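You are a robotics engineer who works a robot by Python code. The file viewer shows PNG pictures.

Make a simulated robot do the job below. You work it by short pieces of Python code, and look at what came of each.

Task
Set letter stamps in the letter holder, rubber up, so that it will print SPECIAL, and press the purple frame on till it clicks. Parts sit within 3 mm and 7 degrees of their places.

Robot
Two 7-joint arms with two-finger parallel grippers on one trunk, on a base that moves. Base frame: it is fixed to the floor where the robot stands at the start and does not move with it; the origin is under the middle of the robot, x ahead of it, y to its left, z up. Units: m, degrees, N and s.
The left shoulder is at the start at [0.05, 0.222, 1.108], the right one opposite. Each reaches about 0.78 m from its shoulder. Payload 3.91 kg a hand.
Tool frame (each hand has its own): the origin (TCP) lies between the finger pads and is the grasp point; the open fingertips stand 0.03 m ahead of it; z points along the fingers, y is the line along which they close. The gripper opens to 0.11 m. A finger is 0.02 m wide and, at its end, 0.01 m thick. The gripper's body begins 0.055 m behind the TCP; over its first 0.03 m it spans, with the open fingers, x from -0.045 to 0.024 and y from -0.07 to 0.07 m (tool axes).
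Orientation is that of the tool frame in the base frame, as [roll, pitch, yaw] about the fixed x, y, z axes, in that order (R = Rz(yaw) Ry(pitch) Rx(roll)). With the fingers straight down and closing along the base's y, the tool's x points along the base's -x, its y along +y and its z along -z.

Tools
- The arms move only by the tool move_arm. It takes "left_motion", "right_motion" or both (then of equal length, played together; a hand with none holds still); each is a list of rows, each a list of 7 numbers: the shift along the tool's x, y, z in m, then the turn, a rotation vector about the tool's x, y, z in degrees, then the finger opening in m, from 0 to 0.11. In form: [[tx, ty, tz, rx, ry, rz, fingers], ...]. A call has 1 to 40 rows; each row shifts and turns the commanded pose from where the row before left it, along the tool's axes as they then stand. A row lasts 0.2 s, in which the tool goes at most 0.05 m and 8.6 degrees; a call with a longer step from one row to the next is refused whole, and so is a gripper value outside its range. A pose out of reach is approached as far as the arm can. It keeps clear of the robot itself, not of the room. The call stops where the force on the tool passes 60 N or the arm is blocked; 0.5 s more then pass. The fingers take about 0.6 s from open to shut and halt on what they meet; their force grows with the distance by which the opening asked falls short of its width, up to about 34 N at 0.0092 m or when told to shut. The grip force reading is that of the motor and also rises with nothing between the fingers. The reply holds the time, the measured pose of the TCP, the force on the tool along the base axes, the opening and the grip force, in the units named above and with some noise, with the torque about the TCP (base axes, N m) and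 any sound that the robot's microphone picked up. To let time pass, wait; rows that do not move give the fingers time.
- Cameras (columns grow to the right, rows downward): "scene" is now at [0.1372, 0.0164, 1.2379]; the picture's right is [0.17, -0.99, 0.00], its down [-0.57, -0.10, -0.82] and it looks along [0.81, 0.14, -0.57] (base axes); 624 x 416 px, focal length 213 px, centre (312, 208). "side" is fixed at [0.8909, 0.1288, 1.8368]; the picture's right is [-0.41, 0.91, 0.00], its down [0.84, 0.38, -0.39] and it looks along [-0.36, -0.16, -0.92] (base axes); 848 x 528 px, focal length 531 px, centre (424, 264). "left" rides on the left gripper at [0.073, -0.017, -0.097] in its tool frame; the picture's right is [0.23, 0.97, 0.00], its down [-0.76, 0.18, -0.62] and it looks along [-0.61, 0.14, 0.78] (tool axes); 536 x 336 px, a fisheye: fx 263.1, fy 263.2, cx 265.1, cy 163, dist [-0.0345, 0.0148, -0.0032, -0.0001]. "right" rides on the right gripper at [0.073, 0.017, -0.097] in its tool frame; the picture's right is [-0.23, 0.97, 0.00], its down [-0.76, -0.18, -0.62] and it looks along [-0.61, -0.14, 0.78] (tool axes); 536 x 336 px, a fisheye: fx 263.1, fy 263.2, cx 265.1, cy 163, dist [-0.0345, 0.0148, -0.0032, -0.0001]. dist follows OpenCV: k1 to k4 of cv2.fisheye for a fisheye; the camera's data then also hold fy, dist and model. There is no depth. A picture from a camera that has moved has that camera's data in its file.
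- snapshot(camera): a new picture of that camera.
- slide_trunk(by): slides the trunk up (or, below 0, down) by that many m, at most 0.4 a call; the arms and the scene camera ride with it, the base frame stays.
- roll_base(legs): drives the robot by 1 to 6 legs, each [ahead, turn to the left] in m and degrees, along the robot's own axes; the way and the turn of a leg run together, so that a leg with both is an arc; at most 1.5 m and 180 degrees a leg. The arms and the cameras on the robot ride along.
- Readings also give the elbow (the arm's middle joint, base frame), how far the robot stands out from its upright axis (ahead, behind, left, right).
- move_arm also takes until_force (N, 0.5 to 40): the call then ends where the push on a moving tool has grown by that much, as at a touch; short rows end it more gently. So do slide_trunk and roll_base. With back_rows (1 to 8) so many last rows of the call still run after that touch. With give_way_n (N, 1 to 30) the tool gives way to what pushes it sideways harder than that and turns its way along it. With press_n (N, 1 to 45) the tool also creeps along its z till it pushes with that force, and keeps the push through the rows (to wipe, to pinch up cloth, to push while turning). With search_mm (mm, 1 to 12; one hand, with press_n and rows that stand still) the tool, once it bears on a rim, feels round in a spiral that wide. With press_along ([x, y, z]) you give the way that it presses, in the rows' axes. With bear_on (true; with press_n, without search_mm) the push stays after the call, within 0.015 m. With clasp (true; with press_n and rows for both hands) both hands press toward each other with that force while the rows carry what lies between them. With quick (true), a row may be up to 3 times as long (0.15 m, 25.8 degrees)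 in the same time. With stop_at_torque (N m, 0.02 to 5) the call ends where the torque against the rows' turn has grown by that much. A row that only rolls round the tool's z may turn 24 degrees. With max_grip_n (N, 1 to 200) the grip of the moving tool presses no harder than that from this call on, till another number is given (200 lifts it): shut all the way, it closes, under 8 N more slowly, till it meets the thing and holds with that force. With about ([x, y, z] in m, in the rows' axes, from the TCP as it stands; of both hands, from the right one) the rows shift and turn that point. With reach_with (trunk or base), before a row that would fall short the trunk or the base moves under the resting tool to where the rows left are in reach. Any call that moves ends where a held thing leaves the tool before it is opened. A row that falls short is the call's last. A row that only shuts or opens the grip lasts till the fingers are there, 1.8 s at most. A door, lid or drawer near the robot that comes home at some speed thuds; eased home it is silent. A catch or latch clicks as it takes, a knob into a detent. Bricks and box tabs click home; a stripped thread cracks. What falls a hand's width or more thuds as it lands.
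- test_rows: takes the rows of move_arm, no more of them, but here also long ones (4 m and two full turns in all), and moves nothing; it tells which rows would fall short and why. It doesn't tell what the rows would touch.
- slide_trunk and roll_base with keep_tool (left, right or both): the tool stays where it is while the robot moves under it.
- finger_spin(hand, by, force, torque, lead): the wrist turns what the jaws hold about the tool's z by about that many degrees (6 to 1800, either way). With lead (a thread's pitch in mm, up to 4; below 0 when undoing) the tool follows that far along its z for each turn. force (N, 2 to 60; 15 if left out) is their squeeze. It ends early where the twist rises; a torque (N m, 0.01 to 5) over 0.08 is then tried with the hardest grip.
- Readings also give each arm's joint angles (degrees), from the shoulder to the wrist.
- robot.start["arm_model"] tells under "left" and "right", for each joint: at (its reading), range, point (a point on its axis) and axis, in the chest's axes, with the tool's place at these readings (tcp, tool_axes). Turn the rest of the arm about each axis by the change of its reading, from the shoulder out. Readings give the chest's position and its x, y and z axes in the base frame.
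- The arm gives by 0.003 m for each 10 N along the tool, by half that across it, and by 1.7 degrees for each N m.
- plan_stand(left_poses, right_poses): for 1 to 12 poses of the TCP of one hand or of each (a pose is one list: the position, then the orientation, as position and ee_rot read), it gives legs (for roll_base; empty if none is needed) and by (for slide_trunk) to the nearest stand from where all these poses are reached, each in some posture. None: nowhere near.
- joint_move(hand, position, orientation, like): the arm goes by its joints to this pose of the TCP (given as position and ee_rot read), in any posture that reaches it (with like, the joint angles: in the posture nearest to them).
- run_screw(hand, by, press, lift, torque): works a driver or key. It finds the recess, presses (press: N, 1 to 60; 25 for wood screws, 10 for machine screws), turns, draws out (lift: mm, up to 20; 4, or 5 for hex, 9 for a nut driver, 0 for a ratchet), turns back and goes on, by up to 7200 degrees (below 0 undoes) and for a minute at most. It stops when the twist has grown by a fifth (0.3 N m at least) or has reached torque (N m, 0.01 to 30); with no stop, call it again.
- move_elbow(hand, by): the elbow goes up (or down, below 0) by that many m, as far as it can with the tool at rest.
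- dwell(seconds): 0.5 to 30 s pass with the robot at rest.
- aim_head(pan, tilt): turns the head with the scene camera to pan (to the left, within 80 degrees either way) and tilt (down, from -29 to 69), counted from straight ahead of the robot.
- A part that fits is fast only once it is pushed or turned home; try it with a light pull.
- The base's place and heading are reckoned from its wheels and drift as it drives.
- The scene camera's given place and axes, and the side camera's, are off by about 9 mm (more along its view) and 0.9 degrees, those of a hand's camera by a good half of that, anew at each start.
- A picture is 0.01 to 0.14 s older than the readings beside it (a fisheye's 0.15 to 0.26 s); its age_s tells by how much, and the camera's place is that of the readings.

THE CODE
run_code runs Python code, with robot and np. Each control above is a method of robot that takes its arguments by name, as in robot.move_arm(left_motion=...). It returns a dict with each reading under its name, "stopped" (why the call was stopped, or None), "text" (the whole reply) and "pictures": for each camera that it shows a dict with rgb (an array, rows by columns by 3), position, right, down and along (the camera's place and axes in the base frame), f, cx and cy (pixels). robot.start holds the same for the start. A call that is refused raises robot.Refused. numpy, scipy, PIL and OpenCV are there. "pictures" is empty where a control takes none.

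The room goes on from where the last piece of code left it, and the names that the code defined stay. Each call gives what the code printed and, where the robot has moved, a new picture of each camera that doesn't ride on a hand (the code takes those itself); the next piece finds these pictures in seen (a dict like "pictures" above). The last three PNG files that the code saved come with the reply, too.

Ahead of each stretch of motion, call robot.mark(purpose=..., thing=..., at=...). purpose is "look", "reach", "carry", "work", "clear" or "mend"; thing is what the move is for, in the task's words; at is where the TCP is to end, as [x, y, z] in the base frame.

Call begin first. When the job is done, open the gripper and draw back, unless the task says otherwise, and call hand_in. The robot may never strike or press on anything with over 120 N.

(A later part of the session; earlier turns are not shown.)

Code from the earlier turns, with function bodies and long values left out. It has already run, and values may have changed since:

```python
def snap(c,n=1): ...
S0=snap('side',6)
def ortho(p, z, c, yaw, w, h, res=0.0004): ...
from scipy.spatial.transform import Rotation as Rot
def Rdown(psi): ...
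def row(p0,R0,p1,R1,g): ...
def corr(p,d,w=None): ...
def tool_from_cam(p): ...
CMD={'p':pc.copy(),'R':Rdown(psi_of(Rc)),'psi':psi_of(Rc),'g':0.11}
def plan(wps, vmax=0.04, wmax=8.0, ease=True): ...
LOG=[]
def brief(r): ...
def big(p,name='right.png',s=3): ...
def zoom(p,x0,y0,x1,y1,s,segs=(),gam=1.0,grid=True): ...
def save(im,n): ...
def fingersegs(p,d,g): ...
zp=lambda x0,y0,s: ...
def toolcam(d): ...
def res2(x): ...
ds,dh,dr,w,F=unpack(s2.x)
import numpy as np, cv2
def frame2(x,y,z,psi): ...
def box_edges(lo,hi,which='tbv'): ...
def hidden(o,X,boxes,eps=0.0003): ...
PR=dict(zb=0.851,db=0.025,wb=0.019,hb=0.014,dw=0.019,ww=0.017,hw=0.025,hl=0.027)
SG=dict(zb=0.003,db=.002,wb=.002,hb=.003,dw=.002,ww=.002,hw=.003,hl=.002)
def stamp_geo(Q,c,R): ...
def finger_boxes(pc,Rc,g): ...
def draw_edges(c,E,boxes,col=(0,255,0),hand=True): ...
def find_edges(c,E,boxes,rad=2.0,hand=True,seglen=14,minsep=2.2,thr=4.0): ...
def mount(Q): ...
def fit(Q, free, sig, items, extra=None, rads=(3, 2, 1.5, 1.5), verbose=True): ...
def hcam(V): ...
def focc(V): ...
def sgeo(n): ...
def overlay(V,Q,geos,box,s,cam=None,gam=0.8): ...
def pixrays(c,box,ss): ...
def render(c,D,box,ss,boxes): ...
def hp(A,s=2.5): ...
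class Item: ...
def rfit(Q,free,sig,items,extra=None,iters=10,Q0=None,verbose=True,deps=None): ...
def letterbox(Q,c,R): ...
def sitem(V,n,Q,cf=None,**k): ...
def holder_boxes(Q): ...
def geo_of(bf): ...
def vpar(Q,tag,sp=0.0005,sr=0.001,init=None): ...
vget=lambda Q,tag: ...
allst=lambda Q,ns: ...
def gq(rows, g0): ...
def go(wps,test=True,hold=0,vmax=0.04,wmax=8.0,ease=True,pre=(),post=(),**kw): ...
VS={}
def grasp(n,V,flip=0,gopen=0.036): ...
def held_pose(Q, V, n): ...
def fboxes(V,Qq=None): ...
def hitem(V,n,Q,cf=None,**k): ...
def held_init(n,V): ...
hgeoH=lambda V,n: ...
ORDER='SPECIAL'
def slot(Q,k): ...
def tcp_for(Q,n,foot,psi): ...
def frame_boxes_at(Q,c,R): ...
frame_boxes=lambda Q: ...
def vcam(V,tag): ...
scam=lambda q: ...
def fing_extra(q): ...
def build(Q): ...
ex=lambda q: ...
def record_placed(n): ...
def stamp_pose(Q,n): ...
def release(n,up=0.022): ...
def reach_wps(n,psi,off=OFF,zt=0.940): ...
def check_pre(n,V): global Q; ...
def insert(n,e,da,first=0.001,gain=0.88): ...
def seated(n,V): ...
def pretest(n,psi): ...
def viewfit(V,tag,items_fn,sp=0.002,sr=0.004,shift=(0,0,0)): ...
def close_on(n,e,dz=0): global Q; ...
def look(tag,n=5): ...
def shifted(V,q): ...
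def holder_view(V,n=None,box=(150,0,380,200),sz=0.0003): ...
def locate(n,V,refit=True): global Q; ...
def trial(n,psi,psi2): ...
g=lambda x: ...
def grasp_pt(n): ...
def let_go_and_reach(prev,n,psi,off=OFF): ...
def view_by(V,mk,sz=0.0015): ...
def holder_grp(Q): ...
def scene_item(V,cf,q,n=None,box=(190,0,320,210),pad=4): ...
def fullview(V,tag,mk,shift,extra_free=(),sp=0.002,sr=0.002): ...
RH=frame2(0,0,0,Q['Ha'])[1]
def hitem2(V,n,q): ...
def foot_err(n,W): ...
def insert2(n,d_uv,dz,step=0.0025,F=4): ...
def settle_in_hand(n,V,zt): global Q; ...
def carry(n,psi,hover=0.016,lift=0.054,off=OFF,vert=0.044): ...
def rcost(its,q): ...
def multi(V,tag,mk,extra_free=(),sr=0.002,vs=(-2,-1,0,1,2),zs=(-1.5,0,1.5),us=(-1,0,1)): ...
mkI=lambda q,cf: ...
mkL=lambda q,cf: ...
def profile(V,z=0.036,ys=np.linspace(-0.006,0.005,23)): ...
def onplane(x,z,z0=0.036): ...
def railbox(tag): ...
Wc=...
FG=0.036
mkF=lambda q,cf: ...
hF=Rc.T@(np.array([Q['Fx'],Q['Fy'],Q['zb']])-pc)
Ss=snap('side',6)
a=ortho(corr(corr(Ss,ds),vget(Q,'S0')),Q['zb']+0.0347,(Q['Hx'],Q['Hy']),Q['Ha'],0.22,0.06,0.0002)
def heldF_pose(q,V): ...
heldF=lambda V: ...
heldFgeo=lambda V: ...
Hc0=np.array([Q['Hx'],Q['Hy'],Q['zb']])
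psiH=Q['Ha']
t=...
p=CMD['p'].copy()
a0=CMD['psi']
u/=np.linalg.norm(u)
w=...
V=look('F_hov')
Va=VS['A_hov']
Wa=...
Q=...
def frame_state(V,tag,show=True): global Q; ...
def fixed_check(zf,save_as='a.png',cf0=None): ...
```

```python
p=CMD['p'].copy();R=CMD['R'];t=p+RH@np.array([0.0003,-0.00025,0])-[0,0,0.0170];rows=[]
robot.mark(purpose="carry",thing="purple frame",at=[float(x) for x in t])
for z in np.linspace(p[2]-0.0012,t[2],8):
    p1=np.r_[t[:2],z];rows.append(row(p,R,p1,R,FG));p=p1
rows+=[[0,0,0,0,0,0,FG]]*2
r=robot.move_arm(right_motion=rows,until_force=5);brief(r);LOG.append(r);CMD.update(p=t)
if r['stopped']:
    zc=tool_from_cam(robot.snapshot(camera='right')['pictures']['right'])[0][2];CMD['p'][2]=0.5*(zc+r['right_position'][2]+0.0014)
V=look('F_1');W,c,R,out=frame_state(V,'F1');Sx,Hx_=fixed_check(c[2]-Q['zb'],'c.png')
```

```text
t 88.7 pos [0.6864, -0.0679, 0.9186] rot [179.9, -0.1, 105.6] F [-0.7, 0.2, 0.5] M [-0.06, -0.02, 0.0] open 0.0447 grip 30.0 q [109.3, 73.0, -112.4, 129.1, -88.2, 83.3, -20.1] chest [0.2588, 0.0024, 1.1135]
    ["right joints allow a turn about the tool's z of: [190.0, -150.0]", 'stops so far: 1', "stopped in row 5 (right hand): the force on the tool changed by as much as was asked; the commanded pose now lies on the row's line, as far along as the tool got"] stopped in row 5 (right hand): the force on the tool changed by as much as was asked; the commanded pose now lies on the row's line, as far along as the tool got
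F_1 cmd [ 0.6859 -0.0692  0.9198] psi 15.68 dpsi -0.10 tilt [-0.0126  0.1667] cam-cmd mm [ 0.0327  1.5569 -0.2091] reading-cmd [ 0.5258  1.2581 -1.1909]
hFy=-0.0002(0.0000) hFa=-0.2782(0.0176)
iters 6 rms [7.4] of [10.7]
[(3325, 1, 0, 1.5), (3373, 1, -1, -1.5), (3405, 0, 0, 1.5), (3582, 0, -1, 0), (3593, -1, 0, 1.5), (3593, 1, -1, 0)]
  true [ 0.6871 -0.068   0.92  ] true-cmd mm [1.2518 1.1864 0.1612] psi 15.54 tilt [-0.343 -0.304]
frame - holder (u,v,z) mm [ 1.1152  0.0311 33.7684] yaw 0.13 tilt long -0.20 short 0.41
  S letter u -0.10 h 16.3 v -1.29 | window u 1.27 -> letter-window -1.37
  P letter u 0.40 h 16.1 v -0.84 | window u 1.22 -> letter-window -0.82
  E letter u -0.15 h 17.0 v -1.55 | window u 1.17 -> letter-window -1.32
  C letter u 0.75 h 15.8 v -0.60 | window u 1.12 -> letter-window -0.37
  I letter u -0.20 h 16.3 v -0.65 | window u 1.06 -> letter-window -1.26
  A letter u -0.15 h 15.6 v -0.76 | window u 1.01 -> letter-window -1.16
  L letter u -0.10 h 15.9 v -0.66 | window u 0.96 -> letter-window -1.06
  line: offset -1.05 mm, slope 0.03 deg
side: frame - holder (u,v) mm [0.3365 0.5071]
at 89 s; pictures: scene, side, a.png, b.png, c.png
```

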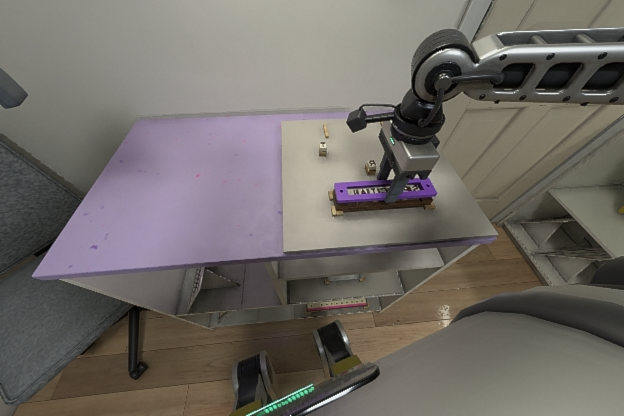

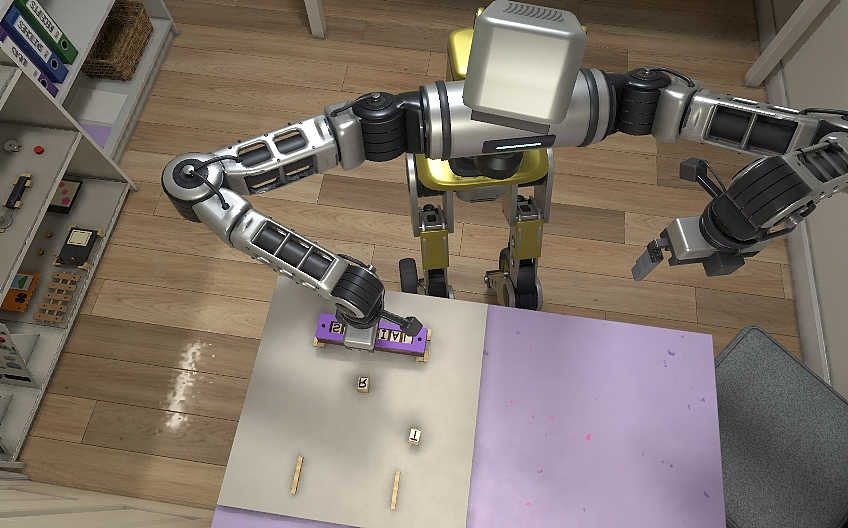

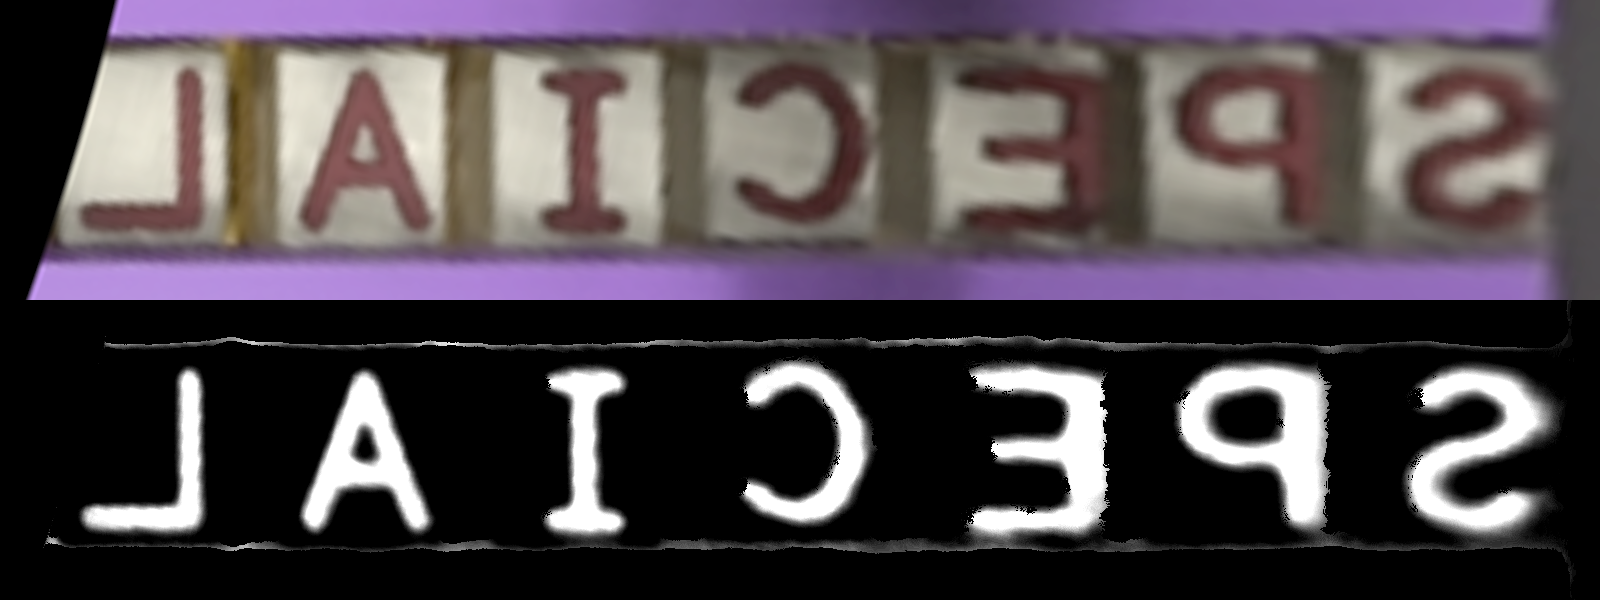

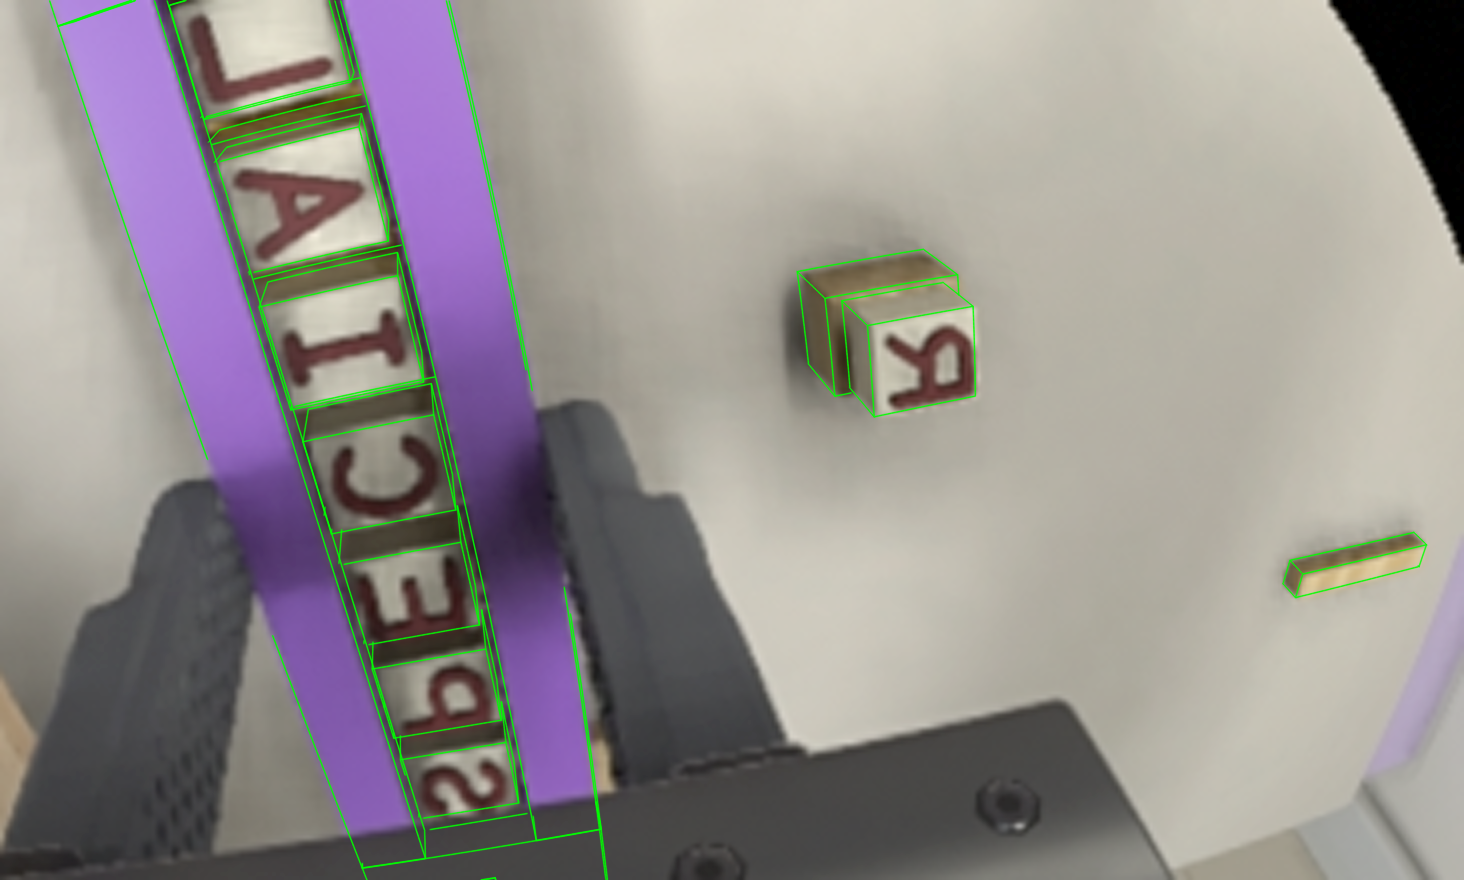

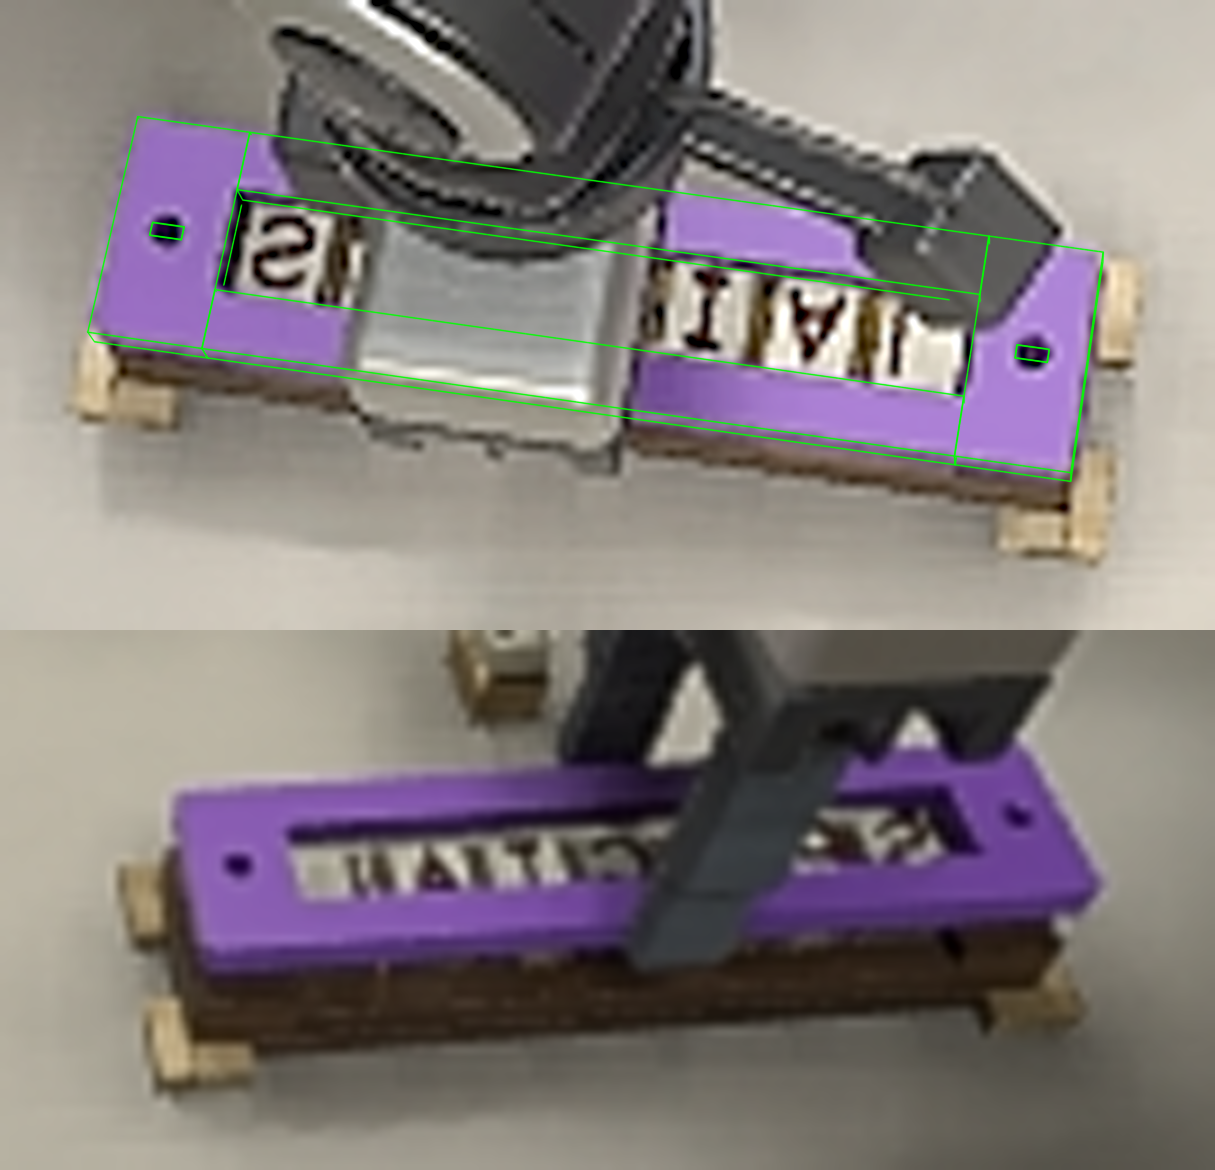

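```python
def nudge(du,dv=0,dz=0,hold=2,**kw):
    t=CMD['p']+RH@np.array([du,dv,dz]);rows=[row(CMD['p'],CMD['R'],t,CMD['R'],FG)]+[[0,0,0,0,0,0,FG]]*hold
    r=robot.move_arm(right_motion=rows,**kw);brief(r);LOG.append(r);CMD.update(p=t);return r
robot.mark(purpose="mend",thing="purple frame",at=[0.6853,-0.0685,0.9082])
r=nudge(-0.00035)
V=look('F_2');W,c,R,out=frame_state(V,'F2')
```

```text
t 89.4 pos [0.6863, -0.0679, 0.9186] rot [-180.0, -0.1, 105.6] F [-0.5, 0.2, 0.6] M [-0.01, 0.03, 0.02] open 0.0447 grip 29.7 q [109.3, 73.0, -112.4, 129.1, -88.1, 83.3, -20.1] chest [0.2588, 0.0024, 1.1136]
    ["right joints allow a turn about the tool's z of: [190.0, -150.0]", 'stops so far: 1'] None
F_2 cmd [ 0.6855 -0.0693  0.9198] psi 15.68 dpsi -0.10 tilt [-0.046  0.174] cam-cmd mm [ 0.319   1.6642 -0.2205] reading-cmd [ 0.7628  1.3527 -1.1909]
hFy=-0.0001(0.0000) hFa=-0.2705(0.0183)
iters 3 rms [6.9] of [10.1]
[(3070, 1, 0, 1.5), (3122, 0, 0, 1.5), (3164, 1, -1, -1.5), (3293, 1, -1, 0), (3358, -1, 0, 1.5), (3398, 0, -1, 0)]
  true [ 0.6869 -0.068   0.9199] true-cmd mm [1.3828 1.2393 0.1472] psi 15.58 tilt [-0.3101 -0.3108]
frame - holder (u,v,z) mm [ 0.9392  0.0371 33.7539] yaw 0.17 tilt long -0.21 short 0.38
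  S letter u -0.20 h 16.3 v -1.29 | window u 1.14 -> letter-window -1.34
  P letter u 0.25 h 16.0 v -0.84 | window u 1.07 -> letter-window -0.82
  E letter u -0.25 h 16.8 v -1.50 | window u 1.01 -> letter-window -1.26
  C letter u 0.60 h 15.9 v -0.70 | window u 0.94 -> letter-window -0.34
  I letter u -0.35 h 16.6 v -0.70 | window u 0.87 -> letter-window -1.22
  A letter u -0.15 h 15.6 v -0.81 | window u 0.81 -> letter-window -0.96
  L letter u -0.20 h 15.9 v -0.66 | window u 0.74 -> letter-window -0.94
  line: offset -0.98 mm, slope 0.09 deg
at 89 s; pictures: scene, side, a.png, b.png
```

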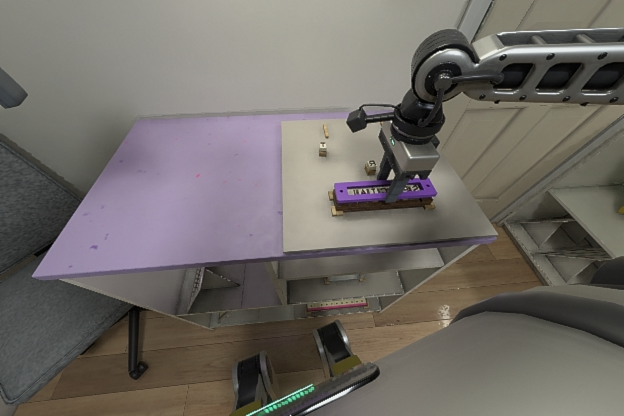

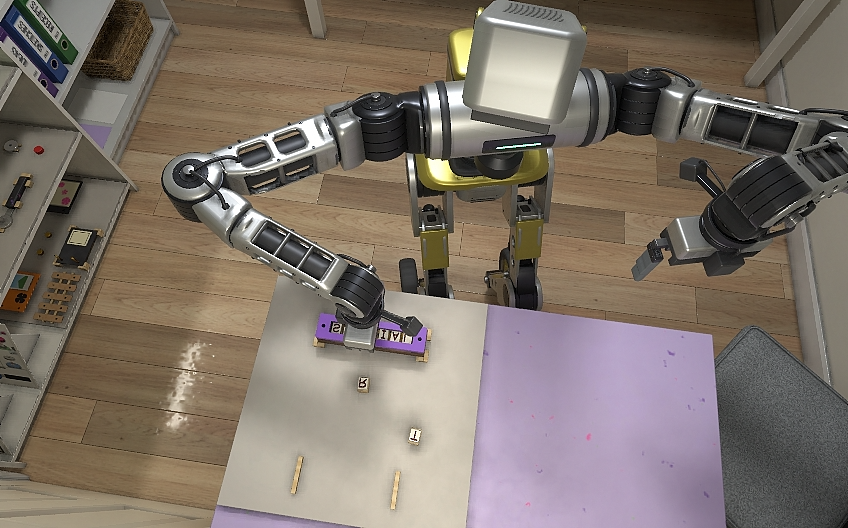

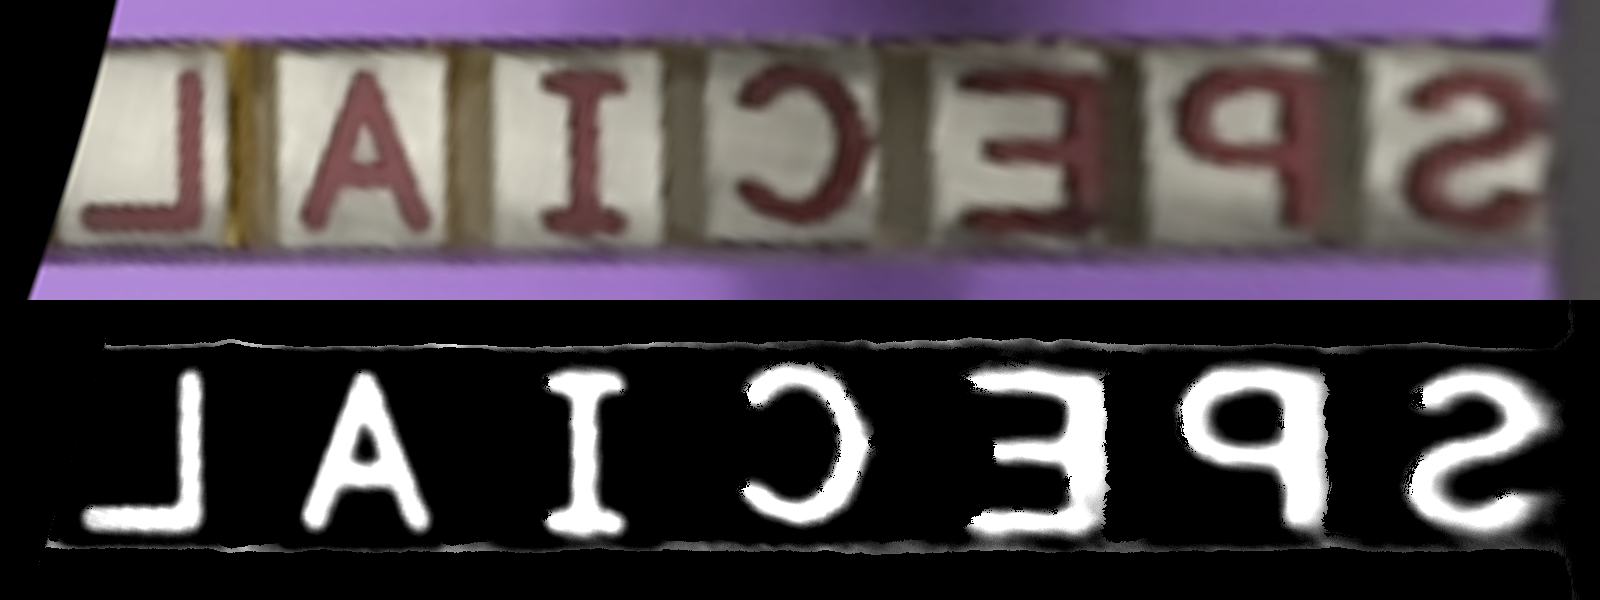

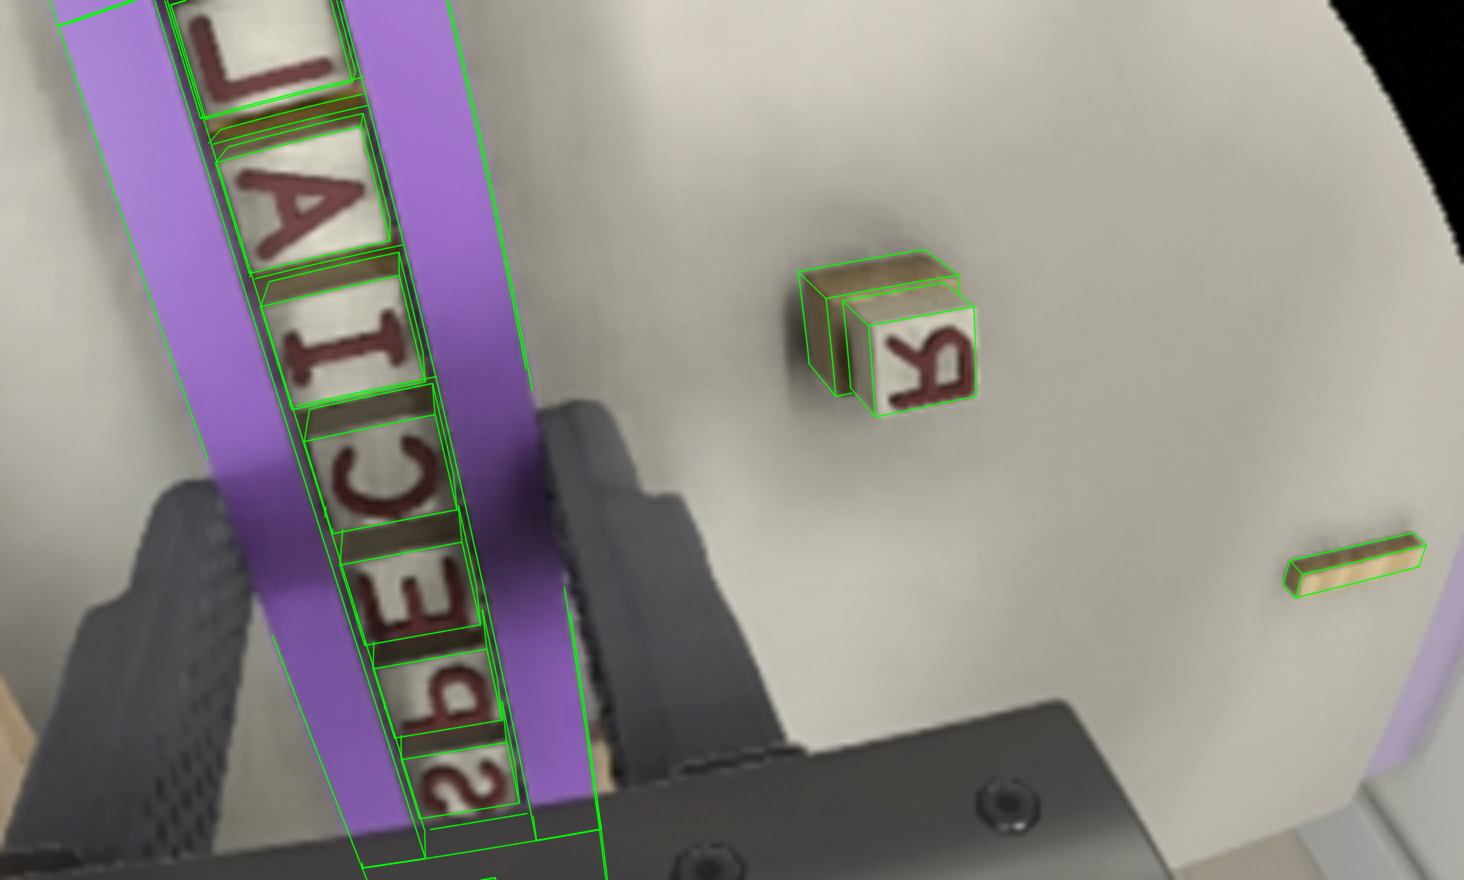

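```python
r=nudge(-0.0006,0,0.0001)
V=look('F_3');W,c,R,out=frame_state(V,'F3')
```

```text
t 90.1 pos [0.6834, -0.0676, 0.9174] rot [-180.0, -0.2, 105.6] F [-0.5, 0.1, -0.3] M [-0.01, -0.04, -0.02] open 0.0447 grip 29.6 q [109.2, 73.1, -112.4, 129.3, -88.2, 83.3, -20.0] chest [0.2589, 0.0024, 1.1136]
    ["right joints allow a turn about the tool's z of: [190.0, -150.0]", 'stops so far: 1'] None
F_3 cmd [ 0.685  -0.0694  0.9199] psi 15.68 dpsi -0.12 tilt [-0.0149  0.2172] cam-cmd mm [-0.6838  1.9983 -0.475 ] reading-cmd [-1.5595  1.8149 -2.4909]
hFy=-0.0001(0.0000) hFa=-0.2588(0.0204)
iters 3 rms [7.2] of [9.9]
[(3281, 0, 0, 1.5), (3337, -1, 0, 1.5), (3343, 0, -1, 0), (3489, 0, -1, -1.5), (3540, 1, 0, 1.5), (3596, 1, -1, -1.5)]
  true [ 0.6853 -0.0684  0.9201] true-cmd mm [0.3284 0.9756 0.194 ] psi 15.62 tilt [-0.246  -0.1838]
frame - holder (u,v,z) mm [-0.6859  0.1325 33.9014] yaw 0.20 tilt long -0.11 short 0.29
  S letter u -0.80 h 16.3 v -1.29 | window u -0.46 -> letter-window -0.34
  P letter u -0.50 h 16.1 v -0.84 | window u -0.53 -> letter-window 0.03
  E letter u -0.95 h 16.6 v -1.60 | window u -0.61 -> letter-window -0.34
  C letter u 0.20 h 16.5 v -0.60 | window u -0.69 -> letter-window 0.89
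  I letter u -0.20 h 17.7 v -0.65 | window u -0.76 -> letter-window 0.56
  A letter u -0.80 h 15.7 v -0.76 | window u -0.84 -> letter-window 0.04
  L letter u -0.85 h 16.0 v -0.51 | window u -0.91 -> letter-window 0.06
  line: offset 0.13 mm, slope 0.20 deg
at 90 s; pictures: scene, side, a.png, b.png
```

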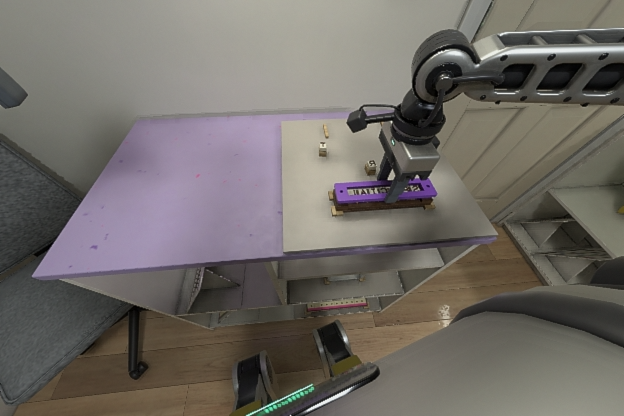

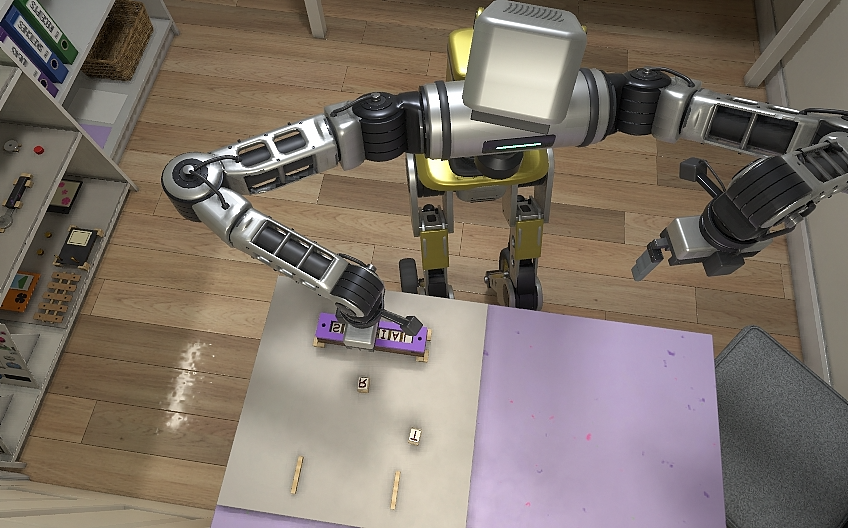

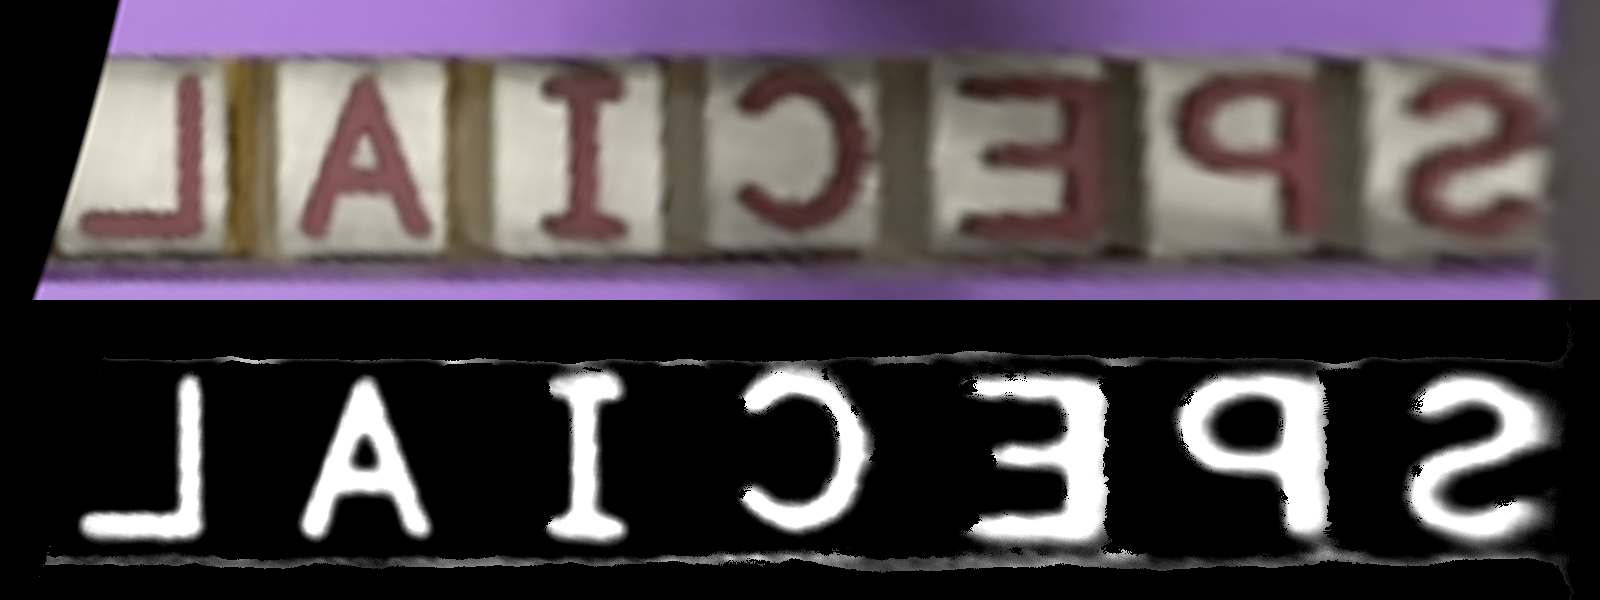

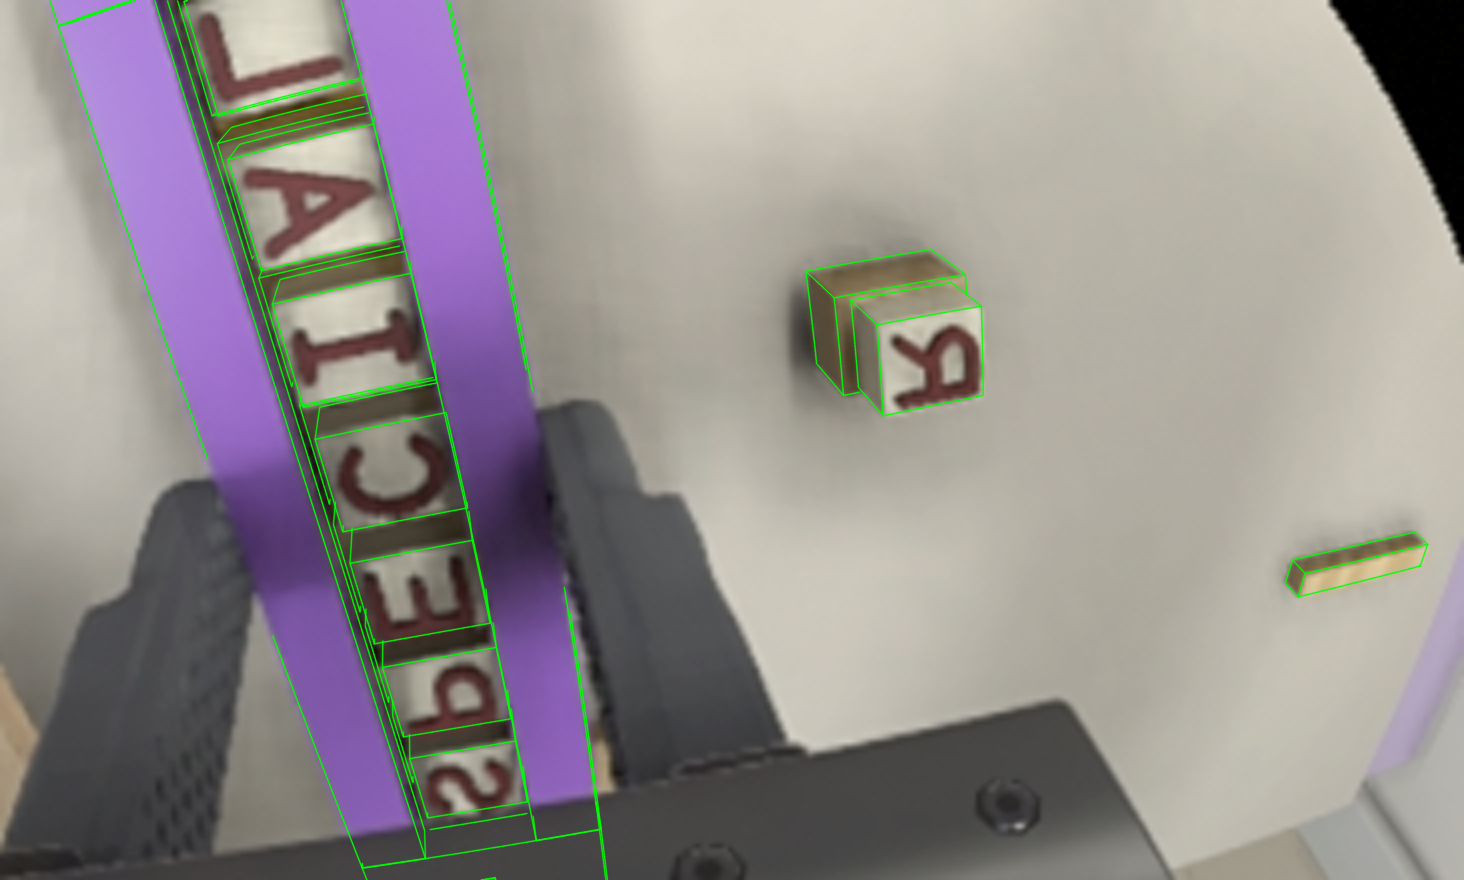

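```python
def lower(dz,du=0,dv=0,step=0.002,F=5):
    p=CMD['p'].copy();R=CMD['R'];t=p+RH@np.array([du,dv,-dz]);n=int(np.ceil(dz/step));rows=[]
    for k in range(1,n+1):
        p1=CMD['p']+(t-CMD['p'])*k/n;rows.append(row(p,R,p1,R,FG));p=p1
    rows+=[[0,0,0,0,0,0,FG]]*2
    r=robot.move_arm(right_motion=rows,until_force=F);brief(r);LOG.append(r);CMD.update(p=t)
    if r['stopped']:
        zc=tool_from_cam(robot.snapshot(camera='right')['pictures']['right'])[0][2];CMD['p'][2]=0.5*(zc+r['right_position'][2]+0.0016)
    return r
robot.mark(purpose="carry",thing="purple frame",at=[0.6853,-0.0685,0.9082])
r=lower(0.0122,du=0.0001)
V=look('F_4');W,c,R,out=frame_state(V,'F4');Sx,Hx_=fixed_check(c[2]-Q['zb'],'c.png')
```

```text
t 92.1 pos [0.6846, -0.0668, 0.9072] rot [-180.0, -0.1, 105.6] F [-0.4, 1.7, 3.1] M [-0.05, 0.04, 0.02] open 0.0447 grip 29.9 q [107.7, 72.9, -113.1, 129.1, -89.8, 81.9, -19.9] chest [0.2587, 0.0025, 1.1137]
    ["right joints allow a turn about the tool's z of: [190.0, -150.0]", 'heard: snap', 'stops so far: 1'] None
F_4 cmd [ 0.6851 -0.0694  0.9077] psi 15.68 dpsi -0.15 tilt [-0.0386  0.2414] cam-cmd mm [0.5443 1.3107 2.1924] reading-cmd [-0.4558  2.5879 -0.4909]
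hFy=-0.0001(0.0000) hFa=-0.1928(0.0186)
iters 4 rms [14.7] of [16.1]
[(3666, 0, 0, 1.5), (3906, 1, 0, 1.5), (3956, 0, -1, 0), (4151, 1, -1, 0), (4219, -1, 0, 1.5), (4331, 0, -1, 1.5)]
  true [ 0.6859 -0.0683  0.9099] true-cmd mm [0.8618 1.102  2.1981] psi 15.56 tilt [-0.3724 -0.0186]
frame - holder (u,v,z) mm [-0.0437  0.2288 23.7085] yaw 0.07 tilt long 0.08 short 0.36
  S letter u -0.60 h 10.9 v 4.06 | window u 0.04 -> letter-window -0.64
  P letter u -0.35 h 15.8 v -1.09 | window u 0.01 -> letter-window -0.36
  E letter u -0.60 h 16.1 v -1.70 | window u -0.01 -> letter-window -0.59
  C letter u -0.20 h 15.5 v -1.00 | window u -0.04 -> letter-window -0.16
  I letter u -0.70 h 15.9 v -0.80 | window u -0.07 -> letter-window -0.63
  A letter u -0.70 h 15.5 v -0.76 | window u -0.10 -> letter-window -0.60
  L letter u -0.70 h 15.7 v -0.51 | window u -0.13 -> letter-window -0.57
  line: offset -0.51 mm, slope -0.03 deg
side: frame - holder (u,v) mm [0. 0.]
at 92 s; pictures: scene, side, a.png, b.png, c.png
```

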